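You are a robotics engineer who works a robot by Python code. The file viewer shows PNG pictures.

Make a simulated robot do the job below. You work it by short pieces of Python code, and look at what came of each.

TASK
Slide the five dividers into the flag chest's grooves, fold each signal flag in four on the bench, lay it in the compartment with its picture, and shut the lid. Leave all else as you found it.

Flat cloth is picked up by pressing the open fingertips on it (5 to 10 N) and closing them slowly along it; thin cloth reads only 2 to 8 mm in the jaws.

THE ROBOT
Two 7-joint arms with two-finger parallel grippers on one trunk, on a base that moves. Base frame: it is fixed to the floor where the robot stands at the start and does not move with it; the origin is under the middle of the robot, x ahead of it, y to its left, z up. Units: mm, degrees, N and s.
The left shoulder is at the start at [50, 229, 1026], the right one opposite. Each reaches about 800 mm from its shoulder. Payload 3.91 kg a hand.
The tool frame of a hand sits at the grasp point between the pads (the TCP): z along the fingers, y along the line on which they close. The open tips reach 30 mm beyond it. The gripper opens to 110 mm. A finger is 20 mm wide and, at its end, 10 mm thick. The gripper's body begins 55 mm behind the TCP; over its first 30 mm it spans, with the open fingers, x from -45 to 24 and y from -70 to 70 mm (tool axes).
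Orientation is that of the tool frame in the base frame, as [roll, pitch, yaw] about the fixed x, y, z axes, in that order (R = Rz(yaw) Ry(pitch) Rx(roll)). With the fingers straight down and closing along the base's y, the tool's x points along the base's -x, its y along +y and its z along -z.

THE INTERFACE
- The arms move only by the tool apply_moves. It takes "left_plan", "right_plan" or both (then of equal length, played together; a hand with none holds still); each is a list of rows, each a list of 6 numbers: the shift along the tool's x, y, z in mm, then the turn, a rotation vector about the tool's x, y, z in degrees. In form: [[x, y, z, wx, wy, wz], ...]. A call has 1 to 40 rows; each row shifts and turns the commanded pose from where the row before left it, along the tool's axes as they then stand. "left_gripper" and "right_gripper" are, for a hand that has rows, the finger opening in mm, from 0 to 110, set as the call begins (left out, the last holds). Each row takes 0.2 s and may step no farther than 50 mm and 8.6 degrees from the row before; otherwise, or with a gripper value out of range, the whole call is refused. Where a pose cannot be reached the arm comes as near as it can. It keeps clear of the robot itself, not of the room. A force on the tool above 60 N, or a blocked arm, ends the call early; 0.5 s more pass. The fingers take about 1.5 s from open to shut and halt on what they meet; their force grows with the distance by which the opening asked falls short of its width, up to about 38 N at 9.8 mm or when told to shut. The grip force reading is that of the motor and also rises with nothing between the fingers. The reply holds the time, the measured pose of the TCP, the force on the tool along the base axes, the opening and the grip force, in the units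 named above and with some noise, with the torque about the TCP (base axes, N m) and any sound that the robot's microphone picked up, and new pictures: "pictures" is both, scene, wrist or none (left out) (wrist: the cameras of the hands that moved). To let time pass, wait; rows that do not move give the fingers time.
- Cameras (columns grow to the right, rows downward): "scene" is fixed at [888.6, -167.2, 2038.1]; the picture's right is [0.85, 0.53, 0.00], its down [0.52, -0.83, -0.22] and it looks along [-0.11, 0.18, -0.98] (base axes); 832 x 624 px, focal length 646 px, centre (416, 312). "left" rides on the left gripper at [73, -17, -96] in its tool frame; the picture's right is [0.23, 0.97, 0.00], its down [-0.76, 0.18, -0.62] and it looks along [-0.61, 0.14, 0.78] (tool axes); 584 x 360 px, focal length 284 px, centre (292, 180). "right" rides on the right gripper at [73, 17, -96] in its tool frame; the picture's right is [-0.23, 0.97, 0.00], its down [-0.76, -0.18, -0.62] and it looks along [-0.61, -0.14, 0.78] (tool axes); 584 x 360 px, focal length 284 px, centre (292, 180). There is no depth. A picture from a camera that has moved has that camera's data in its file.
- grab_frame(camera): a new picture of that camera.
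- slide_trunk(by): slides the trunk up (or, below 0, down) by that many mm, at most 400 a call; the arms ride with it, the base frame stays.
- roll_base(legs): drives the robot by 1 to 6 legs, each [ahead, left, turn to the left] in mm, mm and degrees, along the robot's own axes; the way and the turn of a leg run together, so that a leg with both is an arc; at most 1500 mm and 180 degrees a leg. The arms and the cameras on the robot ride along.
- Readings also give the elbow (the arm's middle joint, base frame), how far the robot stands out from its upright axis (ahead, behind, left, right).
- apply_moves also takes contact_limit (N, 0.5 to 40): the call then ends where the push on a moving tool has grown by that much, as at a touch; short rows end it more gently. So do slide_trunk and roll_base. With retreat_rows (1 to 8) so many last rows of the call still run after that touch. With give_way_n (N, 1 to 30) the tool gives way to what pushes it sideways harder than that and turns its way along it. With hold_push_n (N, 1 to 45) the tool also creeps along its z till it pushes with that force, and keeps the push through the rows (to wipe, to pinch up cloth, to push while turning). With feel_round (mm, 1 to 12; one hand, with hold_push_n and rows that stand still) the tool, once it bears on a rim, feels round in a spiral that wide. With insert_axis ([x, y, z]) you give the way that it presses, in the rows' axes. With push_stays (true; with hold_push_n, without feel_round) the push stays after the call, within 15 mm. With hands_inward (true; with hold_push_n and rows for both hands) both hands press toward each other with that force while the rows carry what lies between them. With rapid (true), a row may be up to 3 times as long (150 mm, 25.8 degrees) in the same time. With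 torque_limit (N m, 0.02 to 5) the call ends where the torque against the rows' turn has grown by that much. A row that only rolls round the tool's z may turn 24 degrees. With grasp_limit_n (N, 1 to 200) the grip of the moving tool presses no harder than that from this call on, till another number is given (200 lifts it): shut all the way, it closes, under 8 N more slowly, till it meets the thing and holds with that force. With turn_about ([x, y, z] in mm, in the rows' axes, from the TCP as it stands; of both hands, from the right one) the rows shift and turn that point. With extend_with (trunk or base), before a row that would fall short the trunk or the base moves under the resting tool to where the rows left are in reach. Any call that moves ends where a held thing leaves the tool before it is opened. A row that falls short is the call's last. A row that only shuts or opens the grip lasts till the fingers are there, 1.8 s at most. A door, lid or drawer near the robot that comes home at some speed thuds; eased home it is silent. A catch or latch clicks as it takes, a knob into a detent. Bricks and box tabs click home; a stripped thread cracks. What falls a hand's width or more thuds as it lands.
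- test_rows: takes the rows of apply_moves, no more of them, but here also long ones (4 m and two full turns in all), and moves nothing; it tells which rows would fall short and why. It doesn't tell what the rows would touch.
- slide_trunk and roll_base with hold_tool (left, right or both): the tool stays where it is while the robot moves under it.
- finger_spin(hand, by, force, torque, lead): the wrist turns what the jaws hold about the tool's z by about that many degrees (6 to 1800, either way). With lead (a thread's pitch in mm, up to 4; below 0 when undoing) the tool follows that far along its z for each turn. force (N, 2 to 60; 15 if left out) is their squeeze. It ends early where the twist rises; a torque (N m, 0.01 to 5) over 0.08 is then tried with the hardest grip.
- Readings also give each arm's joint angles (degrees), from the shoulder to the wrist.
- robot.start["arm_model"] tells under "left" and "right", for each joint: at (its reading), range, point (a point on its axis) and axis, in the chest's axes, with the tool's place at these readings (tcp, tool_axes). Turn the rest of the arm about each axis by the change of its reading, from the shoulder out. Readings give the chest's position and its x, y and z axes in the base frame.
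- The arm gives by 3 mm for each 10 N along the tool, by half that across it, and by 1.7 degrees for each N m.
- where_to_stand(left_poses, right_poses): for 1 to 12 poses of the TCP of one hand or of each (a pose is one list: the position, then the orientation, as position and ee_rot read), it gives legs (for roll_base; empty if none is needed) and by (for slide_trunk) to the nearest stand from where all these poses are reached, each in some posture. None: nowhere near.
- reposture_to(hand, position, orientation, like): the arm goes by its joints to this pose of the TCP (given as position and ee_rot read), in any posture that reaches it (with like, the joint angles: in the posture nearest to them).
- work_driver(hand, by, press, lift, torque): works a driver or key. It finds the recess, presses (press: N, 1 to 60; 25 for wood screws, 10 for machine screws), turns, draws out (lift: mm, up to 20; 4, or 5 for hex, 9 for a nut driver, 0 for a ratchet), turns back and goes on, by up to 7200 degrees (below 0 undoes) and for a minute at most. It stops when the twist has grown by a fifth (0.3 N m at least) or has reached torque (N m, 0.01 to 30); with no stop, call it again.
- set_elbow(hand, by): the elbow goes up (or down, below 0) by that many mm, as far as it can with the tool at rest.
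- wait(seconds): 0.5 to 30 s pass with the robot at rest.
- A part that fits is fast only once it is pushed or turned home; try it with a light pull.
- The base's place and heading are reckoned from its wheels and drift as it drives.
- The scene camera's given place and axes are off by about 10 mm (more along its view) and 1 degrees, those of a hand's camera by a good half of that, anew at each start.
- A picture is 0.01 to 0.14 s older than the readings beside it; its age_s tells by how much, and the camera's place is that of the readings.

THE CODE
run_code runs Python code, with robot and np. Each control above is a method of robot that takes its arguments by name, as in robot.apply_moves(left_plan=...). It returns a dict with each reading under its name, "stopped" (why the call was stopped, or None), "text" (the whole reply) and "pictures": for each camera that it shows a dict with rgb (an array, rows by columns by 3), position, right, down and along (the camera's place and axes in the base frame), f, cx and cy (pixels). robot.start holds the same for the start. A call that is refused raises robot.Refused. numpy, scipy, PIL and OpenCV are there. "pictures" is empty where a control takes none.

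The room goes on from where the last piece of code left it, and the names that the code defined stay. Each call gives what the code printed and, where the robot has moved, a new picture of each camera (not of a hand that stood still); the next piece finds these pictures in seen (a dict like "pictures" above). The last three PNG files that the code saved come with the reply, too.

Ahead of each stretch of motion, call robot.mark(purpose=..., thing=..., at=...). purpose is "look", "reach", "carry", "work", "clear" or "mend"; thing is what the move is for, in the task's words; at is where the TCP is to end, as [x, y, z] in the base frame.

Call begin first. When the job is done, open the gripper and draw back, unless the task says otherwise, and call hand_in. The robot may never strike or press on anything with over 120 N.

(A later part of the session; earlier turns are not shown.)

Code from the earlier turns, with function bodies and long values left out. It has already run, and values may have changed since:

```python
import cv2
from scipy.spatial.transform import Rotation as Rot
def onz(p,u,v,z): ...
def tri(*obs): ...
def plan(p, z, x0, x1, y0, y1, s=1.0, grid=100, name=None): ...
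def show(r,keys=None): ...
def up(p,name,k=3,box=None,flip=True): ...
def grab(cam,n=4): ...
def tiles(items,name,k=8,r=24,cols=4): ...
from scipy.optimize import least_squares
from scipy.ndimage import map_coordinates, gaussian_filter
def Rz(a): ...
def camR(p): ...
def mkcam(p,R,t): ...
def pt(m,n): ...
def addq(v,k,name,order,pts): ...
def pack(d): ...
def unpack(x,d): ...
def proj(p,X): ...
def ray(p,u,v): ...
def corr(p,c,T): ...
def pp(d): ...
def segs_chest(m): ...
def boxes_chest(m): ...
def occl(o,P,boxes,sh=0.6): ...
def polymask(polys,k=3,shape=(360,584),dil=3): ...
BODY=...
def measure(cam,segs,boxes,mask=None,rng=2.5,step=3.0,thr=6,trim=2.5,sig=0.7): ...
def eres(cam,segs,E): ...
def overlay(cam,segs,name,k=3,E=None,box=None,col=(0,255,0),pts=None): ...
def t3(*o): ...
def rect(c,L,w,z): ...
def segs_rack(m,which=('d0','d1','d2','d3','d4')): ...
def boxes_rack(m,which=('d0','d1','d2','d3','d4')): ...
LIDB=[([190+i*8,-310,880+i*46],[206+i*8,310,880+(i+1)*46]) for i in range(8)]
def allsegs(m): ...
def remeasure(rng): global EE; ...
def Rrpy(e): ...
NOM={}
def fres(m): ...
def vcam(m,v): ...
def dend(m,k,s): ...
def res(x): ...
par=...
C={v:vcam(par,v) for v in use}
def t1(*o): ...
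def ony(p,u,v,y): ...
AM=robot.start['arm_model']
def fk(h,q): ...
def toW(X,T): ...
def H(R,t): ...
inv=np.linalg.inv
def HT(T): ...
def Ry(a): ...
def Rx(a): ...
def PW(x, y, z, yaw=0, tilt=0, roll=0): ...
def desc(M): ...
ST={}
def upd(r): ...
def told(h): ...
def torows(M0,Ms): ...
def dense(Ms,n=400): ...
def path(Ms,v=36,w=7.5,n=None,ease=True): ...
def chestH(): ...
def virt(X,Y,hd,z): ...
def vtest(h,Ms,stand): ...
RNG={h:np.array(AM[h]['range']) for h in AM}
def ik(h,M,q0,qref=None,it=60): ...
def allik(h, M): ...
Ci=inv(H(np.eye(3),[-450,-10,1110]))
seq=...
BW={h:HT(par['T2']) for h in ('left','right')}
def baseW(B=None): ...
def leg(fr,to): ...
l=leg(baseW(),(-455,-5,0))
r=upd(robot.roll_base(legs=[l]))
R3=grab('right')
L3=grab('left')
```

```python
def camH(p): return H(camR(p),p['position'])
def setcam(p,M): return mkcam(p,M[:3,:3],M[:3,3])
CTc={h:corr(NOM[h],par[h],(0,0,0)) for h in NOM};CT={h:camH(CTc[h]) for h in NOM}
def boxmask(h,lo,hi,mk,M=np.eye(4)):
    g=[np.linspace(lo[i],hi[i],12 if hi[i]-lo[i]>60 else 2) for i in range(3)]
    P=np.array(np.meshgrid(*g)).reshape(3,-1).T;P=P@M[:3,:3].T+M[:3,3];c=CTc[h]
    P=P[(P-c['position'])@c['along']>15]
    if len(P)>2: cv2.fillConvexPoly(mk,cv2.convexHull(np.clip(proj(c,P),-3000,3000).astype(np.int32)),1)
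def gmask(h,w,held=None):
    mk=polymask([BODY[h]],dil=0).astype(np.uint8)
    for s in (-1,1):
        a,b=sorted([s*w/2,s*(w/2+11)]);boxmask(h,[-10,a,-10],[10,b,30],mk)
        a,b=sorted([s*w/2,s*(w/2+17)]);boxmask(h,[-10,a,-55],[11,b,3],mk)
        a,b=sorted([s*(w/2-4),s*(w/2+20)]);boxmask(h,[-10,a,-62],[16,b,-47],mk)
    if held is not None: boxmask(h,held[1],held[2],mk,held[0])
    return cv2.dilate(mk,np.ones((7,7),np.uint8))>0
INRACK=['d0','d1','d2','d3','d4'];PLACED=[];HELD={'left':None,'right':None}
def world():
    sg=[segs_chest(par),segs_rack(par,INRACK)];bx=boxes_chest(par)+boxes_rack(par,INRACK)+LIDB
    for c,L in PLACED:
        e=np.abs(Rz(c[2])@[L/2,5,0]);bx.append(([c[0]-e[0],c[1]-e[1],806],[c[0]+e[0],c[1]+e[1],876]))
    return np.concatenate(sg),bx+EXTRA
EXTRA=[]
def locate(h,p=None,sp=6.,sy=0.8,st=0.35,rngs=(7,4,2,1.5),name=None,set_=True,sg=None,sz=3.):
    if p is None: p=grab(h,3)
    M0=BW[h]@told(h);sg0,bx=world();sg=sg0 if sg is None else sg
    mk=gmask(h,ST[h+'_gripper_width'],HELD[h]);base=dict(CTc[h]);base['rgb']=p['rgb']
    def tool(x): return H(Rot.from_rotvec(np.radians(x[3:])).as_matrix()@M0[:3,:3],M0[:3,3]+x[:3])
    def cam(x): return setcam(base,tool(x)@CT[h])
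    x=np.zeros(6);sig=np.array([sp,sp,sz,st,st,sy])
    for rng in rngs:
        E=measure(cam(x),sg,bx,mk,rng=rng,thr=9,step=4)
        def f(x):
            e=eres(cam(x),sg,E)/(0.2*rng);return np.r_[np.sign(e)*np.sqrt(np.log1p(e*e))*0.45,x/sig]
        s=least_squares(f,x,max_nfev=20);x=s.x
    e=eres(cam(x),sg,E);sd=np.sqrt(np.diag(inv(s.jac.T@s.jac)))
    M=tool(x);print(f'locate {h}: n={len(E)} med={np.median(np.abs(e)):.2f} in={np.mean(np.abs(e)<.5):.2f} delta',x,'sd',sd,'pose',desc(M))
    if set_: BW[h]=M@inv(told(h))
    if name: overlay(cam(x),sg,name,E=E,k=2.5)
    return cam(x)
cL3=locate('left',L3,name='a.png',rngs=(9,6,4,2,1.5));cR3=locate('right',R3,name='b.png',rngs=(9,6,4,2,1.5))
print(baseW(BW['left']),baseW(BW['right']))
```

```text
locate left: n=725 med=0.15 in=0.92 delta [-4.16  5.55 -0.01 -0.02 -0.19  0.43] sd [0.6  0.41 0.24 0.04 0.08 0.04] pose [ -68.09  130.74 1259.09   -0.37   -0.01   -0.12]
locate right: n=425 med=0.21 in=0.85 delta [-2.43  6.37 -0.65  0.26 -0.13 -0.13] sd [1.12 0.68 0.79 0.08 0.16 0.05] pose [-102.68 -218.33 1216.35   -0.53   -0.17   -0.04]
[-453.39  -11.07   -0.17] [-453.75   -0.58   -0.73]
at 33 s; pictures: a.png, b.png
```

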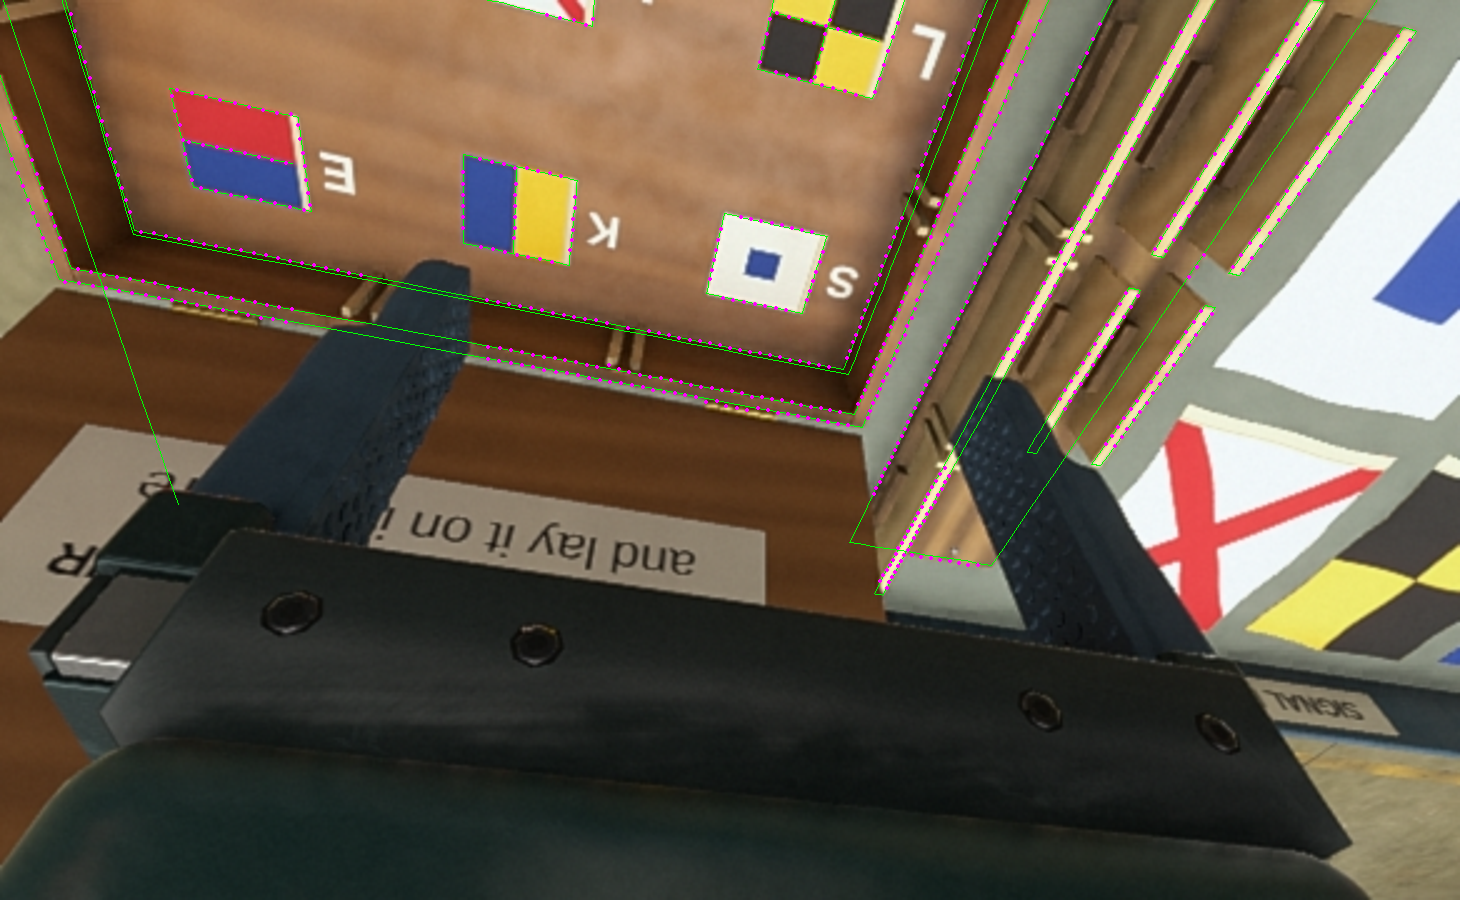

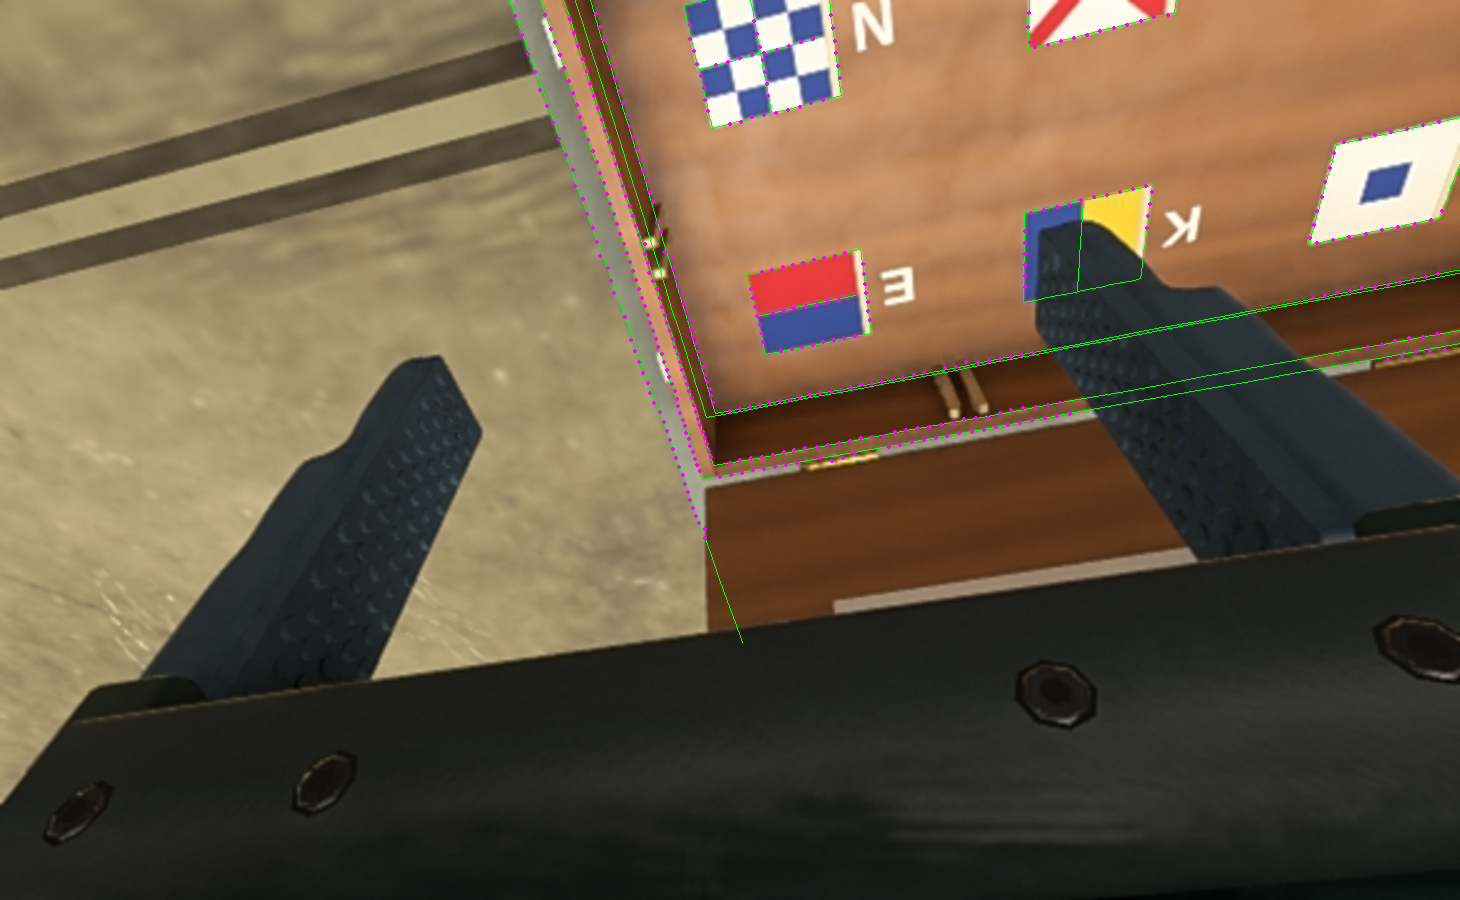

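```python
def cur(h): return BW[h]@told(h)
def mark(purpose,thing,h,M): 
    p=M[:3,3] if np.ndim(M)==2 else np.array(M,float)
    robot.mark(purpose=purpose,thing=thing,at=[round(float(x),1) for x in (inv(BW[h])@np.r_[p,1])[:3]])
CMD={'left':None,'right':None}
def rep(r,hs):
    for h in hs:
        print(h,desc(cur(h)),'F',np.round(BW[h][:3,:3]@np.array(r[h+'_wrist_force']),1),'Tq',np.round(BW[h][:3,:3]@np.array(r[h+'_wrist_torque']),2),'w',r[h+'_gripper_width'],'g',r[h+'_gripper_force'],'q',np.round(r[h+'_joint angles']).astype(int).tolist(),'elb',np.round((BW[h]@np.r_[r[h+'_elbow'],1])[:3]))
    known=('t:','left_','right_','trunk travel','robot x','stands out','chest ')
    print('t',r['t'],'chest z',r['chest position'][2],'stopped:',r['stopped'],[l for l in r['text'].split('\n') if not l.startswith(known)])
def start(h,useCmd): return BW[h]@CMD[h] if (useCmd and CMD[h] is not None) else cur(h)
def run(poses,grip=None,test=True,useCmd=False,**kw):
    args={h+'_plan':torows(start(h,useCmd),Ms) for h,Ms in poses.items()}
    if test:
        t=robot.test_rows(**args)
        if 'every row is in reach' not in t['text']: raise RuntimeError(t['text'])
    for h,g in (grip or {}).items(): args[h+'_gripper']=g
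    r=upd(robot.apply_moves(**args,**kw))
    for h,Ms in poses.items(): CMD[h]=inv(BW[h])@Ms[-1] if r['stopped'] is None else None
    rep(r,poses);return r
def go(h,wps,g=None,v=38,w=7.5,n=None,ease=True,useCmd=False,tail=0,**kw):
    Ms=path([start(h,useCmd)]+list(wps),v,w,n,ease);Ms+=[Ms[-1]]*tail
    return run({h:Ms},None if g is None else {h:g},useCmd=useCmd,**kw)
tg=PW(100.4,403.3,935)
mark('reach','long divider','left',tg)
r=go('left',[PW(60,370,1040),tg],g=36)
c=locate('left',name='a.png')
```

```text
left [100.17 402.31 934.76   0.13   0.19  -0.12] F [0.1 0.2 0.2] Tq [-0.03  0.02 -0.  ] w 36.4 g 0.0 q [116, 46, -119, 60, -70, 91, -171] elb [-199.  430. 1114.]
t 36.2 chest z 1025.5 stopped: None ["left joints allow a turn about the tool's z of: [0.0, -350.0]"]
locate left: n=327 med=0.14 in=0.80 delta [ 0.98  2.54 -1.89  0.01  0.23  0.33] sd [0.21 0.11 0.08 0.05 0.1  0.05] pose [101.15 404.85 932.87   0.46  -0.04  -0.11]
at 36 s; pictures: scene, left, a.png
```

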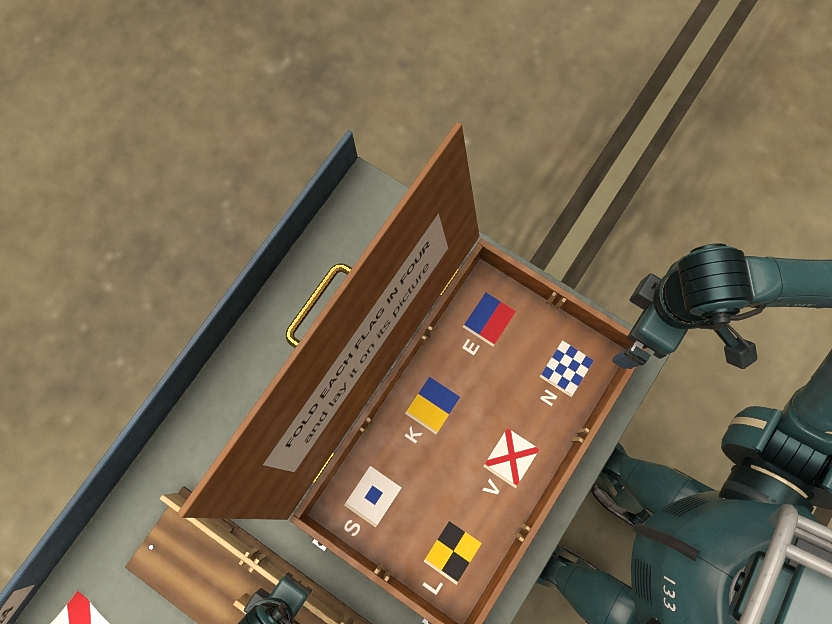

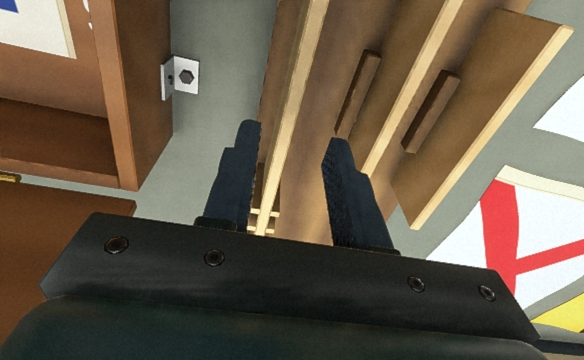

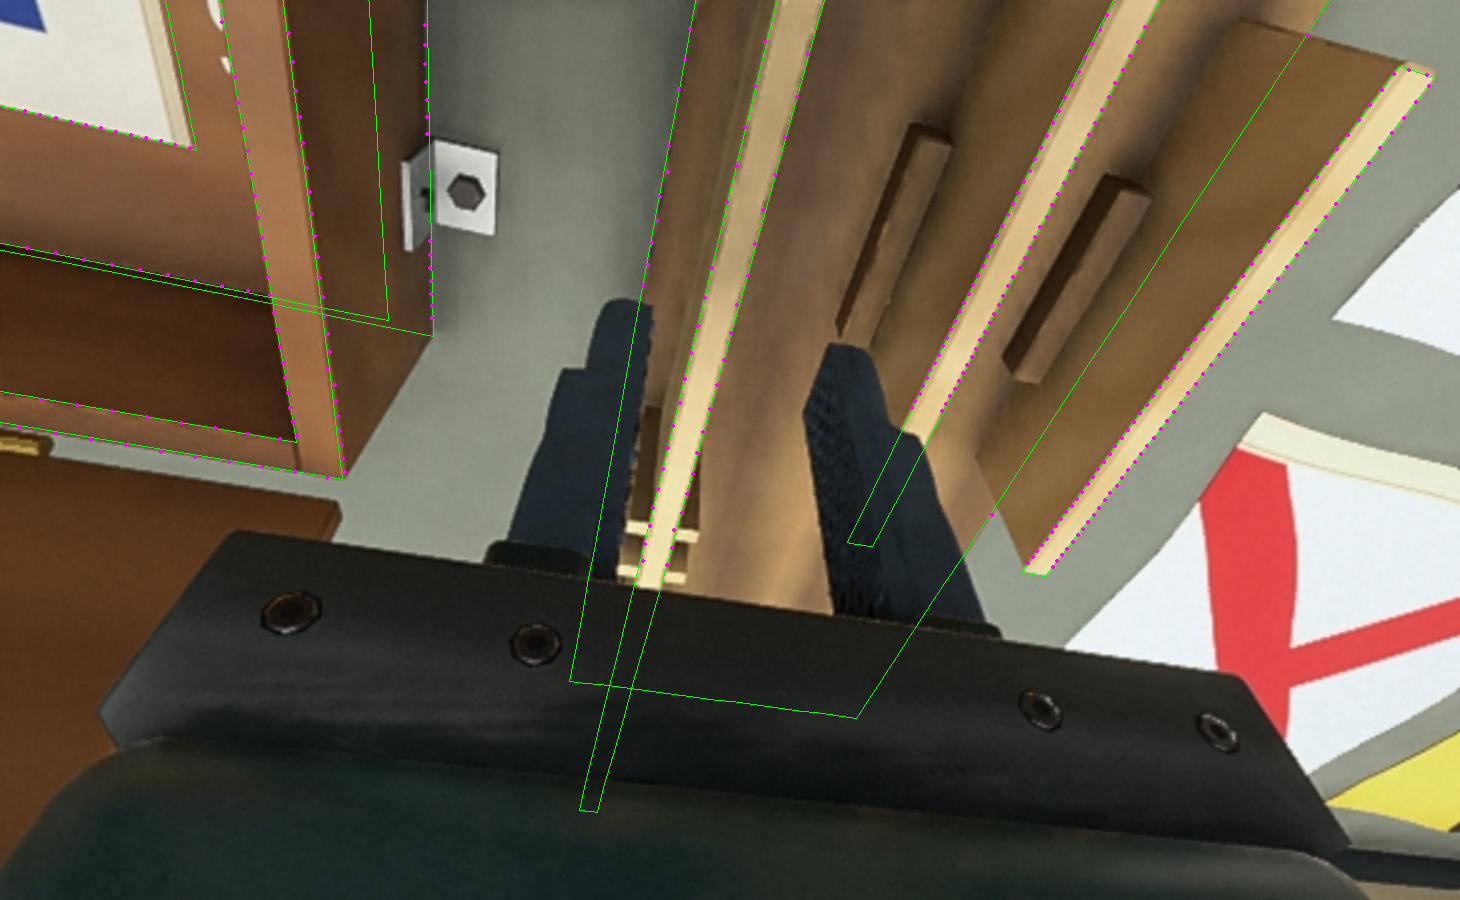

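```python
LOG=[('left',c)]
print('d4 bottom',ony(c,1240/2.5,18/2.5,529.5),ony(c,975/2.5,457/2.5,529.5),'top',ony(c,1410/2.5,62/2.5,529.5),ony(c,1023/2.5,572/2.5,529.5))
print('rails',onz(c,685/2.5,535/2.5,868.5),onz(c,674/2.5,578/2.5,868.5),onz(c,636/2.5,527/2.5,868.5),onz(c,628/2.5,571/2.5,868.5))
print('holder',ony(c,950/2.5,143/2.5,463.5),ony(c,1150/2.5,195/2.5,529))
tg=PW(100.4,403.3,860)
mark('reach','long divider','left',tg)
r=go('left',[tg],v=25)
c=locate('left',name='a.png',sp=2,sz=2,sy=.3,st=.2,rngs=(4,2,1.5))
```

```text
d4 bottom [ 17.15 529.5  808.38] [179.18 529.5  807.18] top [ 17.   529.5  870.15] [180.41 529.5  869.06]
rails [190.13 411.22 868.5 ] [211.95 411.78 868.5 ] [190.17 394.84 868.5 ] [212.02 395.56 868.5 ]
holder [ 65.41 463.5  814.14] [ 64.37 529.   816.63]
left [100.21 403.82 860.17   0.06  -0.34   0.39] F [-0.1 -0.1  0. ] Tq [ 0.01 -0.02 -0.  ] w 36.4 g 0.1 q [108, 48, -119, 63, -72, 83, -169] elb [-195.  438. 1085.]
t 37.5 chest z 1025.5 stopped: None ["left joints allow a turn about the tool's z of: [0.0, -340.0]"]
locate left: n=171 med=0.19 in=0.81 delta [ 0.41 -0.39 -0.69 -0.01 -0.19  0.16] sd [0.16 0.09 0.08 0.06 0.11 0.11] pose [100.63 403.43 859.48   0.21  -0.15   0.38]
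at 38 s; pictures: scene, left, a.png
```

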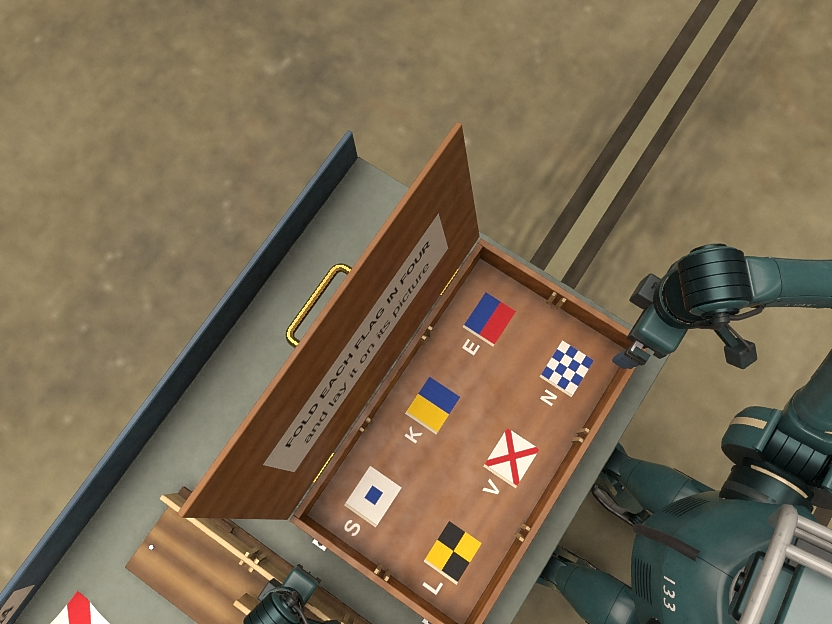

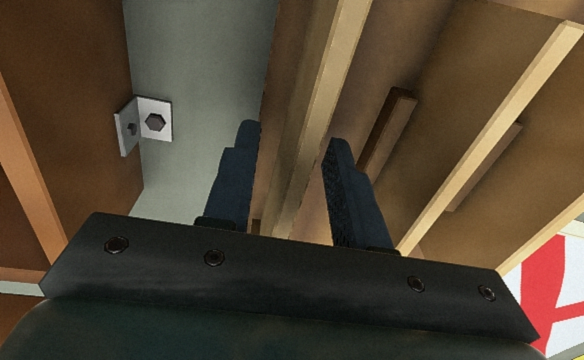

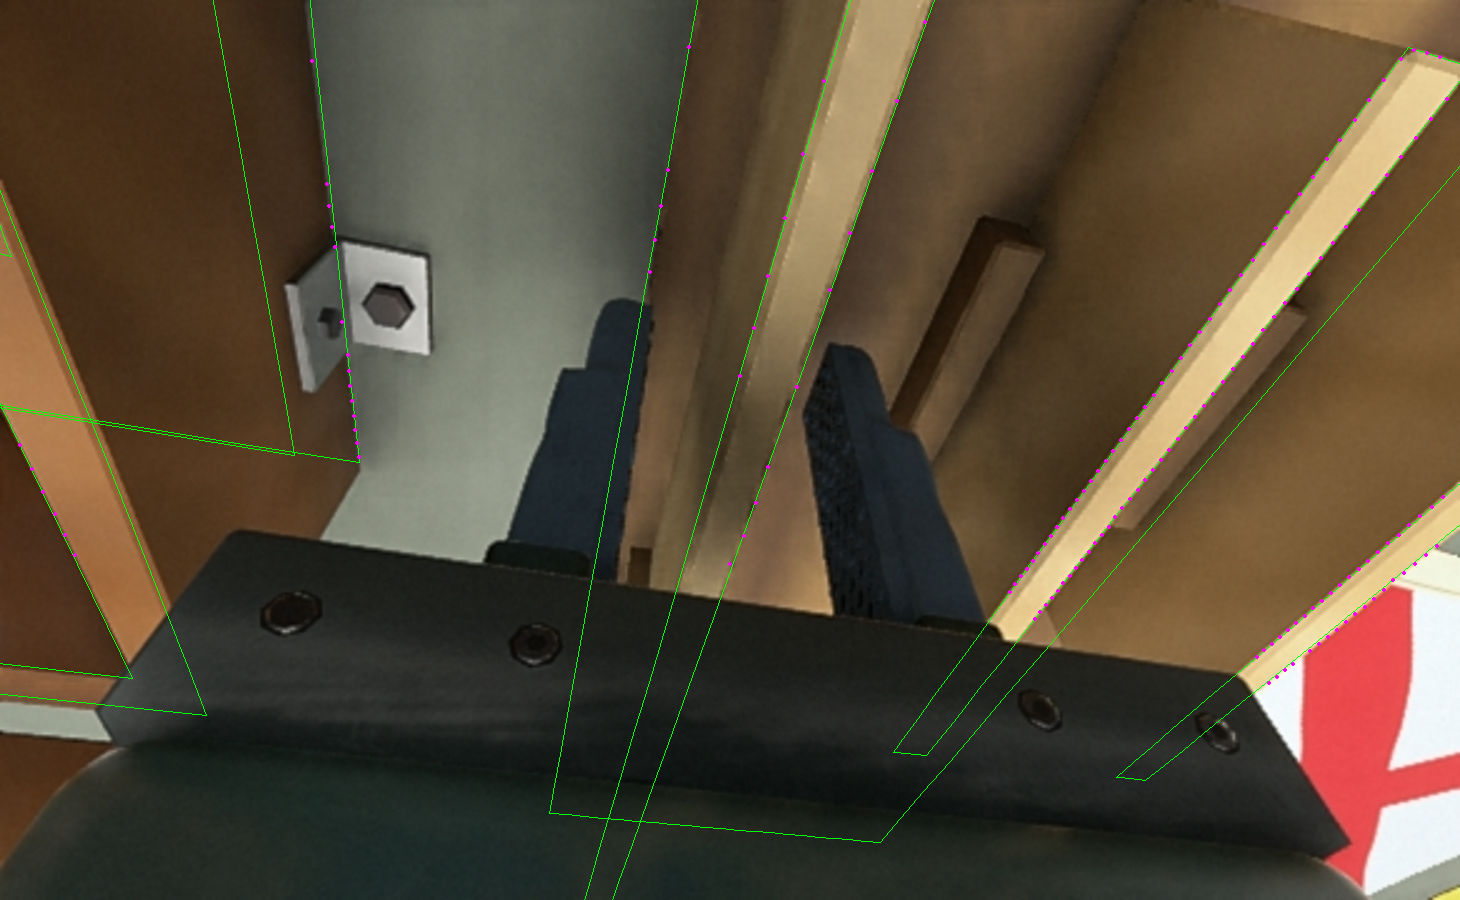

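```python
def grip(h,g,n=1,**kw):
    r=upd(robot.apply_moves(**{h+'_plan':[[0,0,0,0,0,0]]*n,h+'_gripper':g},**kw));rep(r,[h]);return r
r=grip('left',0)
G=inv(cur('left'))@H(Rz(par['d0'][2]),[100.5,403.3,par['zd']])   # divider top-centre frame in the tool
print(G)
tg=cur('left').copy();tg[2,3]+=95
mark('carry','long divider','left',tg)
r=go('left',[tg],v=24)
```

```text
left [100.76 403.15 859.68   0.31  -0.15   0.28] F [-0.2 -0.5  0.1] Tq [-0.03 -0.03  0.03] w 8.8 g 38.3 q [108, 48, -119, 63, -72, 83, -169] elb [-196.  437. 1083.]
t 38.5 chest z 1025.5 stopped: None ["left joints allow a turn about the tool's z of: [0.0, -340.0]"]
[[-1.   -0.    0.    0.28]
 [-0.    1.    0.    0.2 ]
 [-0.    0.   -1.   -8.9 ]
 [ 0.    0.    0.    1.  ]]
left [100.6  403.29 954.58   0.21  -0.15   0.28] F [ 0.  -0.  -2.1] Tq [ 0.   -0.01 -0.01] w 8.8 g 38.0 q [117, 46, -118, 58, -70, 94, -172] elb [-198.  425. 1120.]
t 40.1 chest z 1025.5 stopped: None ["left joints allow a turn about the tool's z of: [0.0, -350.0]"]
at 40 s; pictures: scene, left
```

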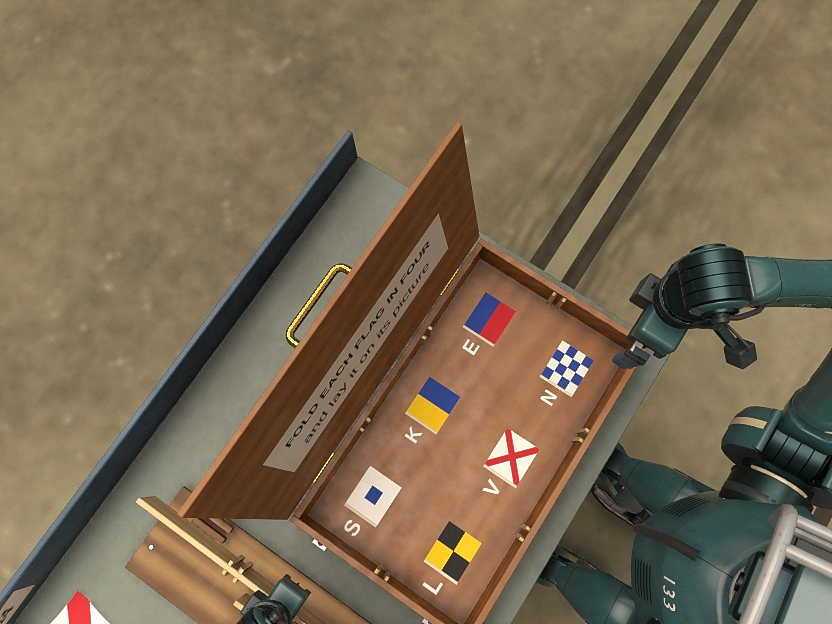

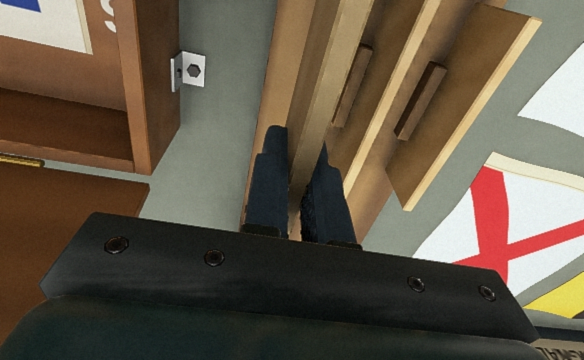

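```python
INRACK.remove('d0');HELD['left']=(G,[-296,-5,-69],[296,5,0])
tg=H(Rz(90),[0.5,0,957])@inv(G)
wps=[PW(72,372,956,26),PW(28,240,956,64),tg]
Ms=path([cur('left')]+wps,30,6)
for M in Ms:
    P=(M@G@np.array([[s,0,0,1] for s in np.linspace(-295,295,60)]).T).T
    dl=np.hypot(np.clip(188-P[:,0],0,None),np.clip(P[:,1]-308,0,None)).min()
    print(desc(M),round(dl),P[0,:2])
mark('carry','long divider','left',tg)
r=run({'left':Ms})
c=locate('left',name='a.png',sp=4,sz=3,sy=.5,st=.35)
S4=grab('scene');R4=grab('right')
D=cur('left')@G
def dsegs(D,L,hh=68):
    q=lambda x,y,z:(D@[x,y,z,1])[:3]
    S=[(q(-L/2,s,0),q(L/2,s,0)) for s in (-4.5,4.5)]+[(q(e,-4.5,0),q(e,4.5,0)) for e in (-L/2,L/2)]
    S+=[(q(-L/2,s,-hh),q(L/2,s,-hh)) for s in (-4.5,4.5)]+[(q(e,s,0),q(e,s,-hh)) for e in (-L/2,L/2) for s in (-4.5,4.5)]
    return np.array(S)
cS=dict(C['S']);cS['rgb']=S4['rgb']
overlay(cS,dsegs(D,589.6),'b.png',k=4,box=(300,240,640,624))
cR=dict(cR3);cR['rgb']=R4['rgb'];overlay(cR,dsegs(D,589.6),'c.png',k=5,box=(220,0,584,230))
```

```text
[ 97.16 401.1  954.81   3.35  -0.12   0.24] 98 [-197.69  385.38]
[ 91.51 396.54 955.18   8.49  -0.08   0.17] 102 [-200.75  354.49]
[ 85.21 390.07 955.56  14.2   -0.04   0.09] 105 [-201.43  319.18]
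[ 78.86 382.14 955.86  19.9   -0.01   0.03] 107 [-199.32  283.1 ]
[ 72.44 372.7  956.    25.61  -0.     0.  ] 108 [-194.51  246.49]
[ 65.91 361.1  956.    31.32  -0.     0.  ] 109 [-187.16  208.97]
[ 59.28 346.76 956.    37.03  -0.     0.  ] 108 [-177.41  170.21]
[ 52.58 329.81 956.    42.74  -0.     0.  ] 108 [-165.38  130.6 ]
[ 45.86 310.23 956.    48.44  -0.     0.  ] 108 [-151.2    90.33]
[ 39.17 287.79 956.    54.15  -0.     0.  ] 109 [-135.04   49.37]
[ 32.6  261.86 956.    59.86  -0.     0.  ] 111 [-117.04    7.3 ]
[ 26.85 233.9  955.99  65.06  -0.     0.  ] 114 [-99.1  -33.17]
[ 21.89 205.8  955.7   69.65  -0.01   0.01] 120 [-82.31 -70.49]
[ 17.41 177.62 955.09  73.78  -0.02   0.03] 127 [ -66.57 -105.47]
[ 13.43 149.37 954.25  77.49  -0.04   0.06] 135 [ -52.07 -138.55]
[  9.95 121.06 953.24  80.78  -0.06   0.09] 145 [ -38.93 -170.14]
[  6.96  92.7  952.11  83.66  -0.08   0.13] 155 [ -27.23 -200.58]
[  4.46  64.3  950.91  86.13  -0.1    0.18] 166 [ -17.01 -230.19]
[  2.46  35.85 949.67  88.22  -0.13   0.22] 176 [  -8.29 -259.21]
[  1.22  13.08 948.66  89.6   -0.14   0.26] 183 [  -2.4  -282.16]
[  0.65   0.26 948.09  90.27  -0.15   0.28] 187 [   0.5 -295. ]
left [ -0.59   0.33 948.45  90.21  -0.32   0.25] F [-0.2 -0.1 -2.4] Tq [ 0.01 -0.03  0.  ] w 8.8 g 37.8 q [125, 11, -116, 86, -53, 77, -27] elb [-148.  257. 1193.]
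t 44.9 chest z 1026.3 stopped: None ["left joints allow a turn about the tool's z of: [150.0, -220.0]"]
locate left: n=212 med=0.19 in=0.76 delta [-5.24 -0.16  0.89 -0.46 -0.04 -0.6 ] sd [0.32 0.27 0.11 0.09 0.08 0.05] pose [ -5.83   0.17 949.33  89.61  -0.77   0.21]
at 45 s; pictures: scene, left, a.png, b.png, c.png
```

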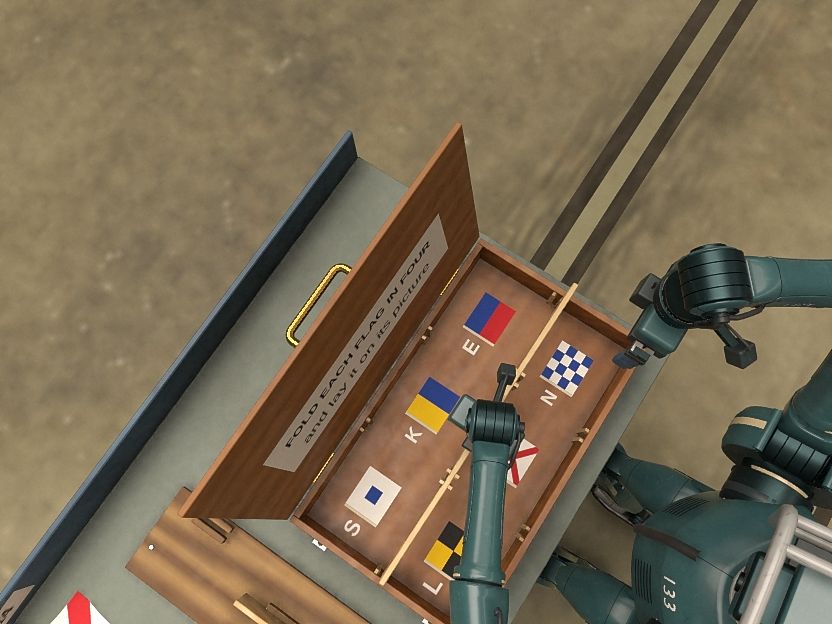

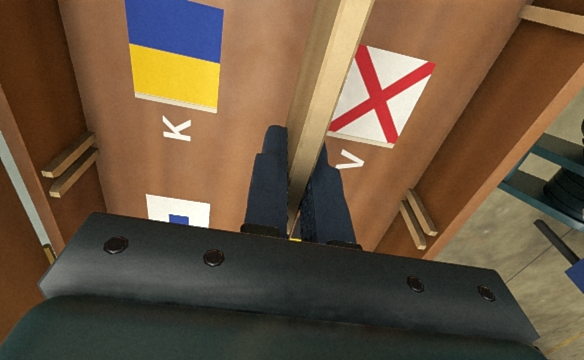

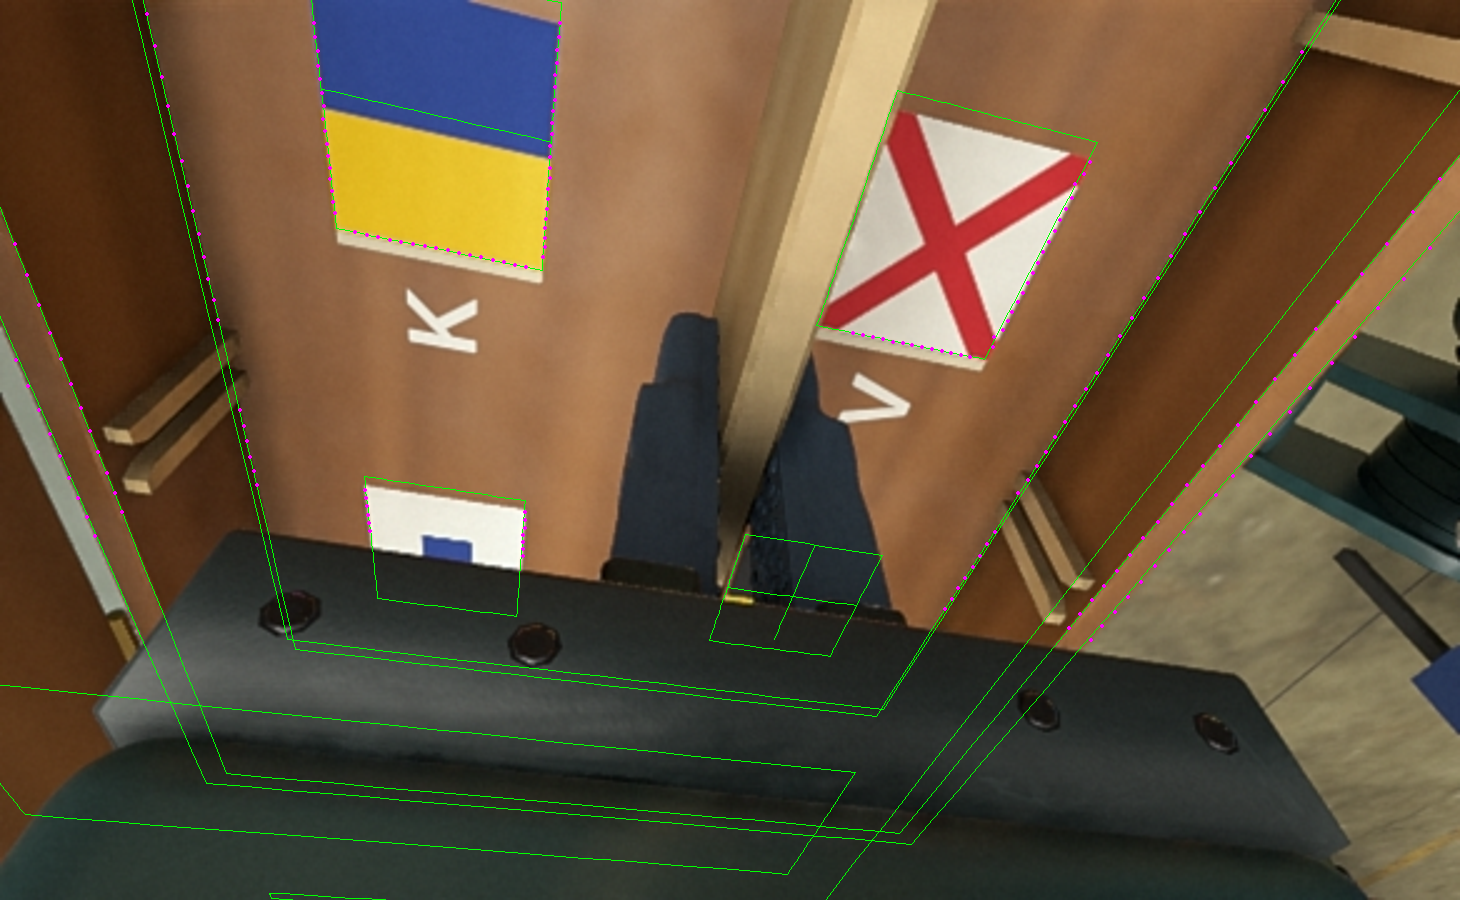

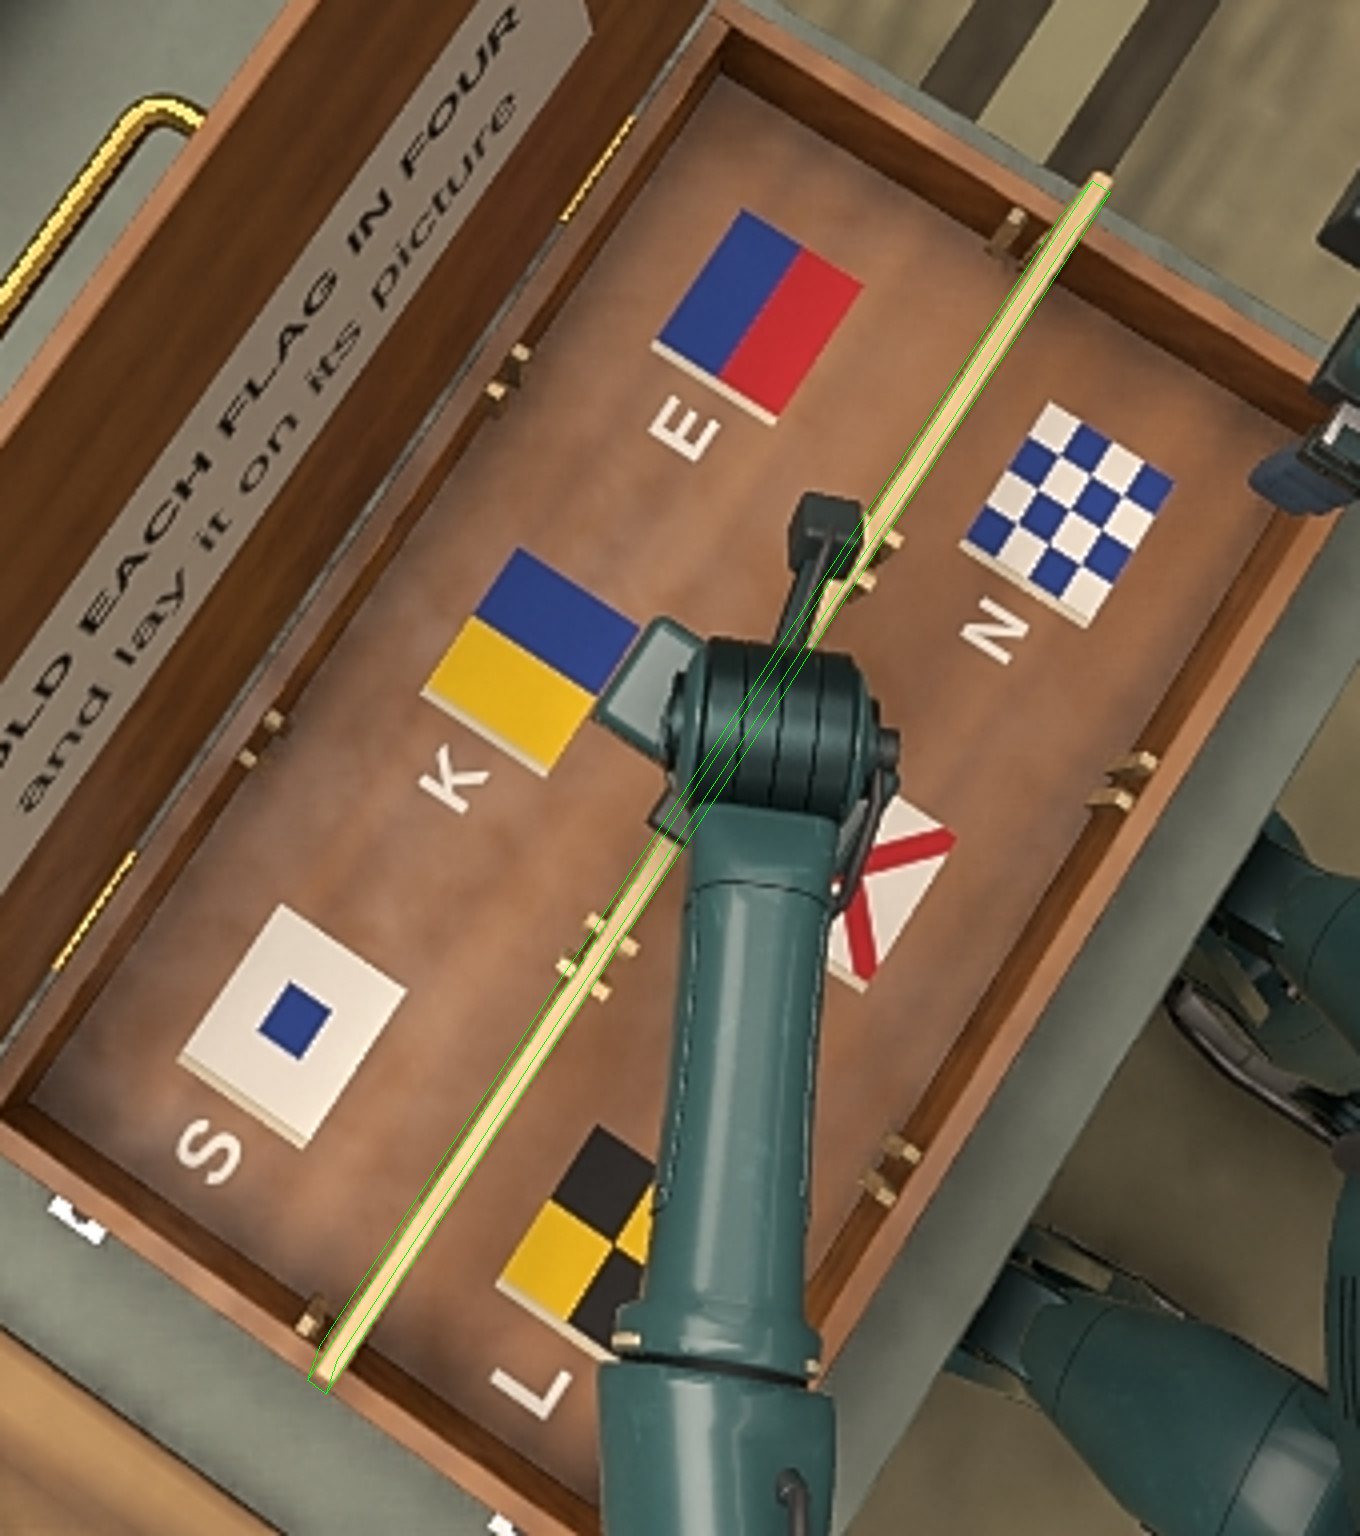

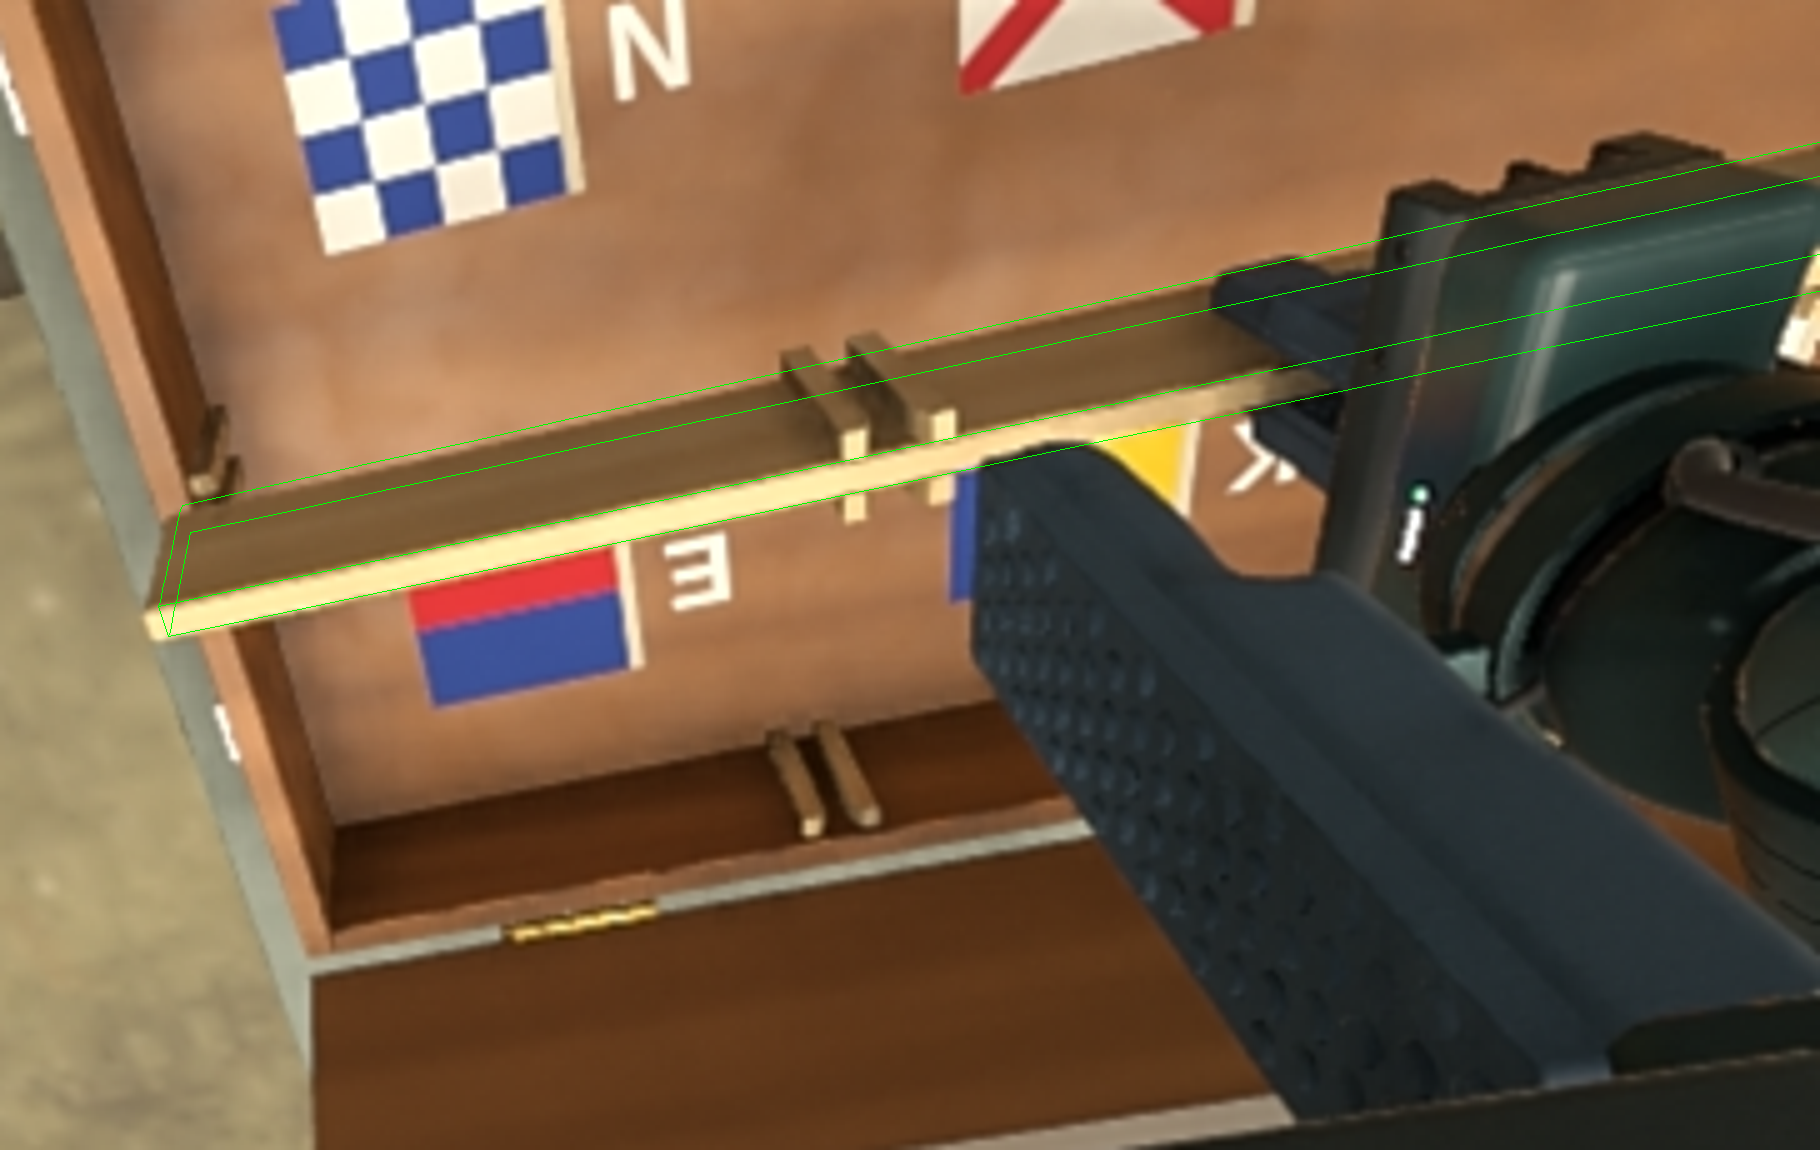

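```python
_sc=segs_chest
def segs_chest2(m):
    S=list(_sc(m))
    for n in ('E','K','L'): S.append((pt(m,(n,-1,1+2*m['hs'])),pt(m,(n,1,1+2*m['hs']))))
    return np.array(S)
def world():
    sg=[segs_chest2(par),segs_rack(par,INRACK)];bx=boxes_chest(par)+boxes_rack(par,INRACK)+LIDB
    for c,L in PLACED:
        e=np.abs(Rz(c[2])@[L/2,5,0]);bx.append(([c[0]-e[0],c[1]-e[1],806],[c[0]+e[0],c[1]+e[1],876]))
    return np.concatenate(sg),bx+EXTRA
def coarse(cam,sg,bx,mk,R,st=1.5):
    img=gaussian_filter(cam['rgb'].astype(float),(1.2,1.2,0));gy,gx=np.gradient(img,axis=(0,1))
    P=[];Dv=[]
    for A,B in sg:
        n=max(2,int(np.linalg.norm(B-A)/5));f=(np.arange(n)+.5)/n;P.append(A+f[:,None]*(B-A));Dv.append(np.tile((B-A)/np.linalg.norm(B-A),(n,1)))
    P=np.concatenate(P);Dv=np.concatenate(Dv);ok=((P-cam['position'])@cam['along']>30)&~occl(cam['position'],P,bx);P=P[ok];Dv=Dv[ok]
    q=proj(cam,P);Hh,Ww=mk.shape;ok=(q[:,0]>0)&(q[:,0]<Ww)&(q[:,1]>0)&(q[:,1]<Hh);P=P[ok];Dv=Dv[ok];q=q[ok]
    d=proj(cam,P+Dv)-q;d/=np.linalg.norm(d,axis=1)[:,None];best=(-1,0,0)
    for dx in np.arange(-R,R+.1,st):
        for dy in np.arange(-R,R+.1,st):
            q=proj(cam,P-[dx,dy,0]);u=np.clip(q[:,0].astype(int),0,Ww-1);v=np.clip(q[:,1].astype(int),0,Hh-1)
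            g=np.linalg.norm(gx[v,u]*-d[:,1:2]+gy[v,u]*d[:,0:1],axis=1)*~mk[v,u];s=np.sqrt(np.minimum(g,30)).sum()
            if s>best[0]: best=(s,dx,dy)
    return best[1:]
def locate(h,p=None,sp=6.,sy=0.8,st=0.35,rngs=(4,3,2,1.5),name=None,set_=True,sg=None,sz=3.,R=9):
    if p is None: p=grab(h,3)
    M0=BW[h]@told(h);sg0,bx=world();sg=sg0 if sg is None else sg
    mk=gmask(h,ST[h+'_gripper_width'],HELD[h]);base=dict(CTc[h]);base['rgb']=p['rgb']
    def tool(x): return H(Rot.from_rotvec(np.radians(x[3:])).as_matrix()@M0[:3,:3],M0[:3,3]+x[:3])
    def cam(x): return setcam(base,tool(x)@CT[h])
    x=np.zeros(6);sig=np.array([sp,sp,sz,st,st,sy])
    if R: x[:2]=coarse(cam(x),sg,bx,mk,R,1.5 if R<15 else 2.5)
    for rng in rngs:
        E=measure(cam(x),sg,bx,mk,rng=rng,thr=7,step=4)
        def f(x):
            e=eres(cam(x),sg,E)/(0.2*rng);return np.r_[np.sign(e)*np.sqrt(np.log1p(e*e))*0.45,x/sig]
        s=least_squares(f,x,max_nfev=20);x=s.x
    e=eres(cam(x),sg,E);sd=np.sqrt(np.diag(inv(s.jac.T@s.jac)))
    M=tool(x);print(f'locate {h}: n={len(E)} med={np.median(np.abs(e)):.2f} in={np.mean(np.abs(e)<.5):.2f} delta',x,'sd',sd,'pose',desc(M))
    if set_: BW[h]=M@inv(told(h))
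    if name: overlay(cam(x),sg,name,E=E,k=2.5)
    return cam(x)
c=locate('left',name='a.png',sp=5,sz=3,sy=.5,st=.35)
D=cur('left')@G
print('ends by hand',(D@[-294.8,0,0,1])[:3],(D@[294.8,0,0,1])[:3])
def dsegs(D,L,hh=68):
    q=lambda x,y,z:(D@[x,y,z,1])[:3]
    return np.array([(q(-L/2,s,0),q(L/2,s,0)) for s in (-4.6,4.6)]+[(q(e,-4.5,0),q(e,4.5,0)) for e in (-L/2,L/2)])
print('right end',tri((cS,300+1102/4,240+177/4),(cR,220+153/5,625/5)))
print('left end',onz(cS,300+323/4,240+1380/4,958.5))
print('rail pair',onz(cS,300+(596+628+567+600)/16,240+(922+945+967+990)/16,958.5))
overlay(cS,dsegs(D,589.6),'b.png',k=4,box=(300,240,640,624))
overlay(cR,dsegs(D,589.6),'c.png',k=5,box=(220,0,584,230))
```

```text
locate left: n=276 med=0.18 in=0.80 delta [ 0.06 -5.37 -0.07  0.    0.02 -0.07] sd [0.31 0.21 0.11 0.08 0.08 0.04] pose [ -5.77  -5.2  949.26  89.54  -0.77   0.24]
ends by hand [  -9.69 -300.12  961.36] [ -2.17 289.4  954.98]
right end (array([  -7.64, -299.28,  958.38]), [0.6, 0.6])
left end [ -2.97 290.62 958.5 ]
rail pair [ -4.38  95.07 958.5 ]
at 45 s; pictures: a.png, b.png, c.png
```

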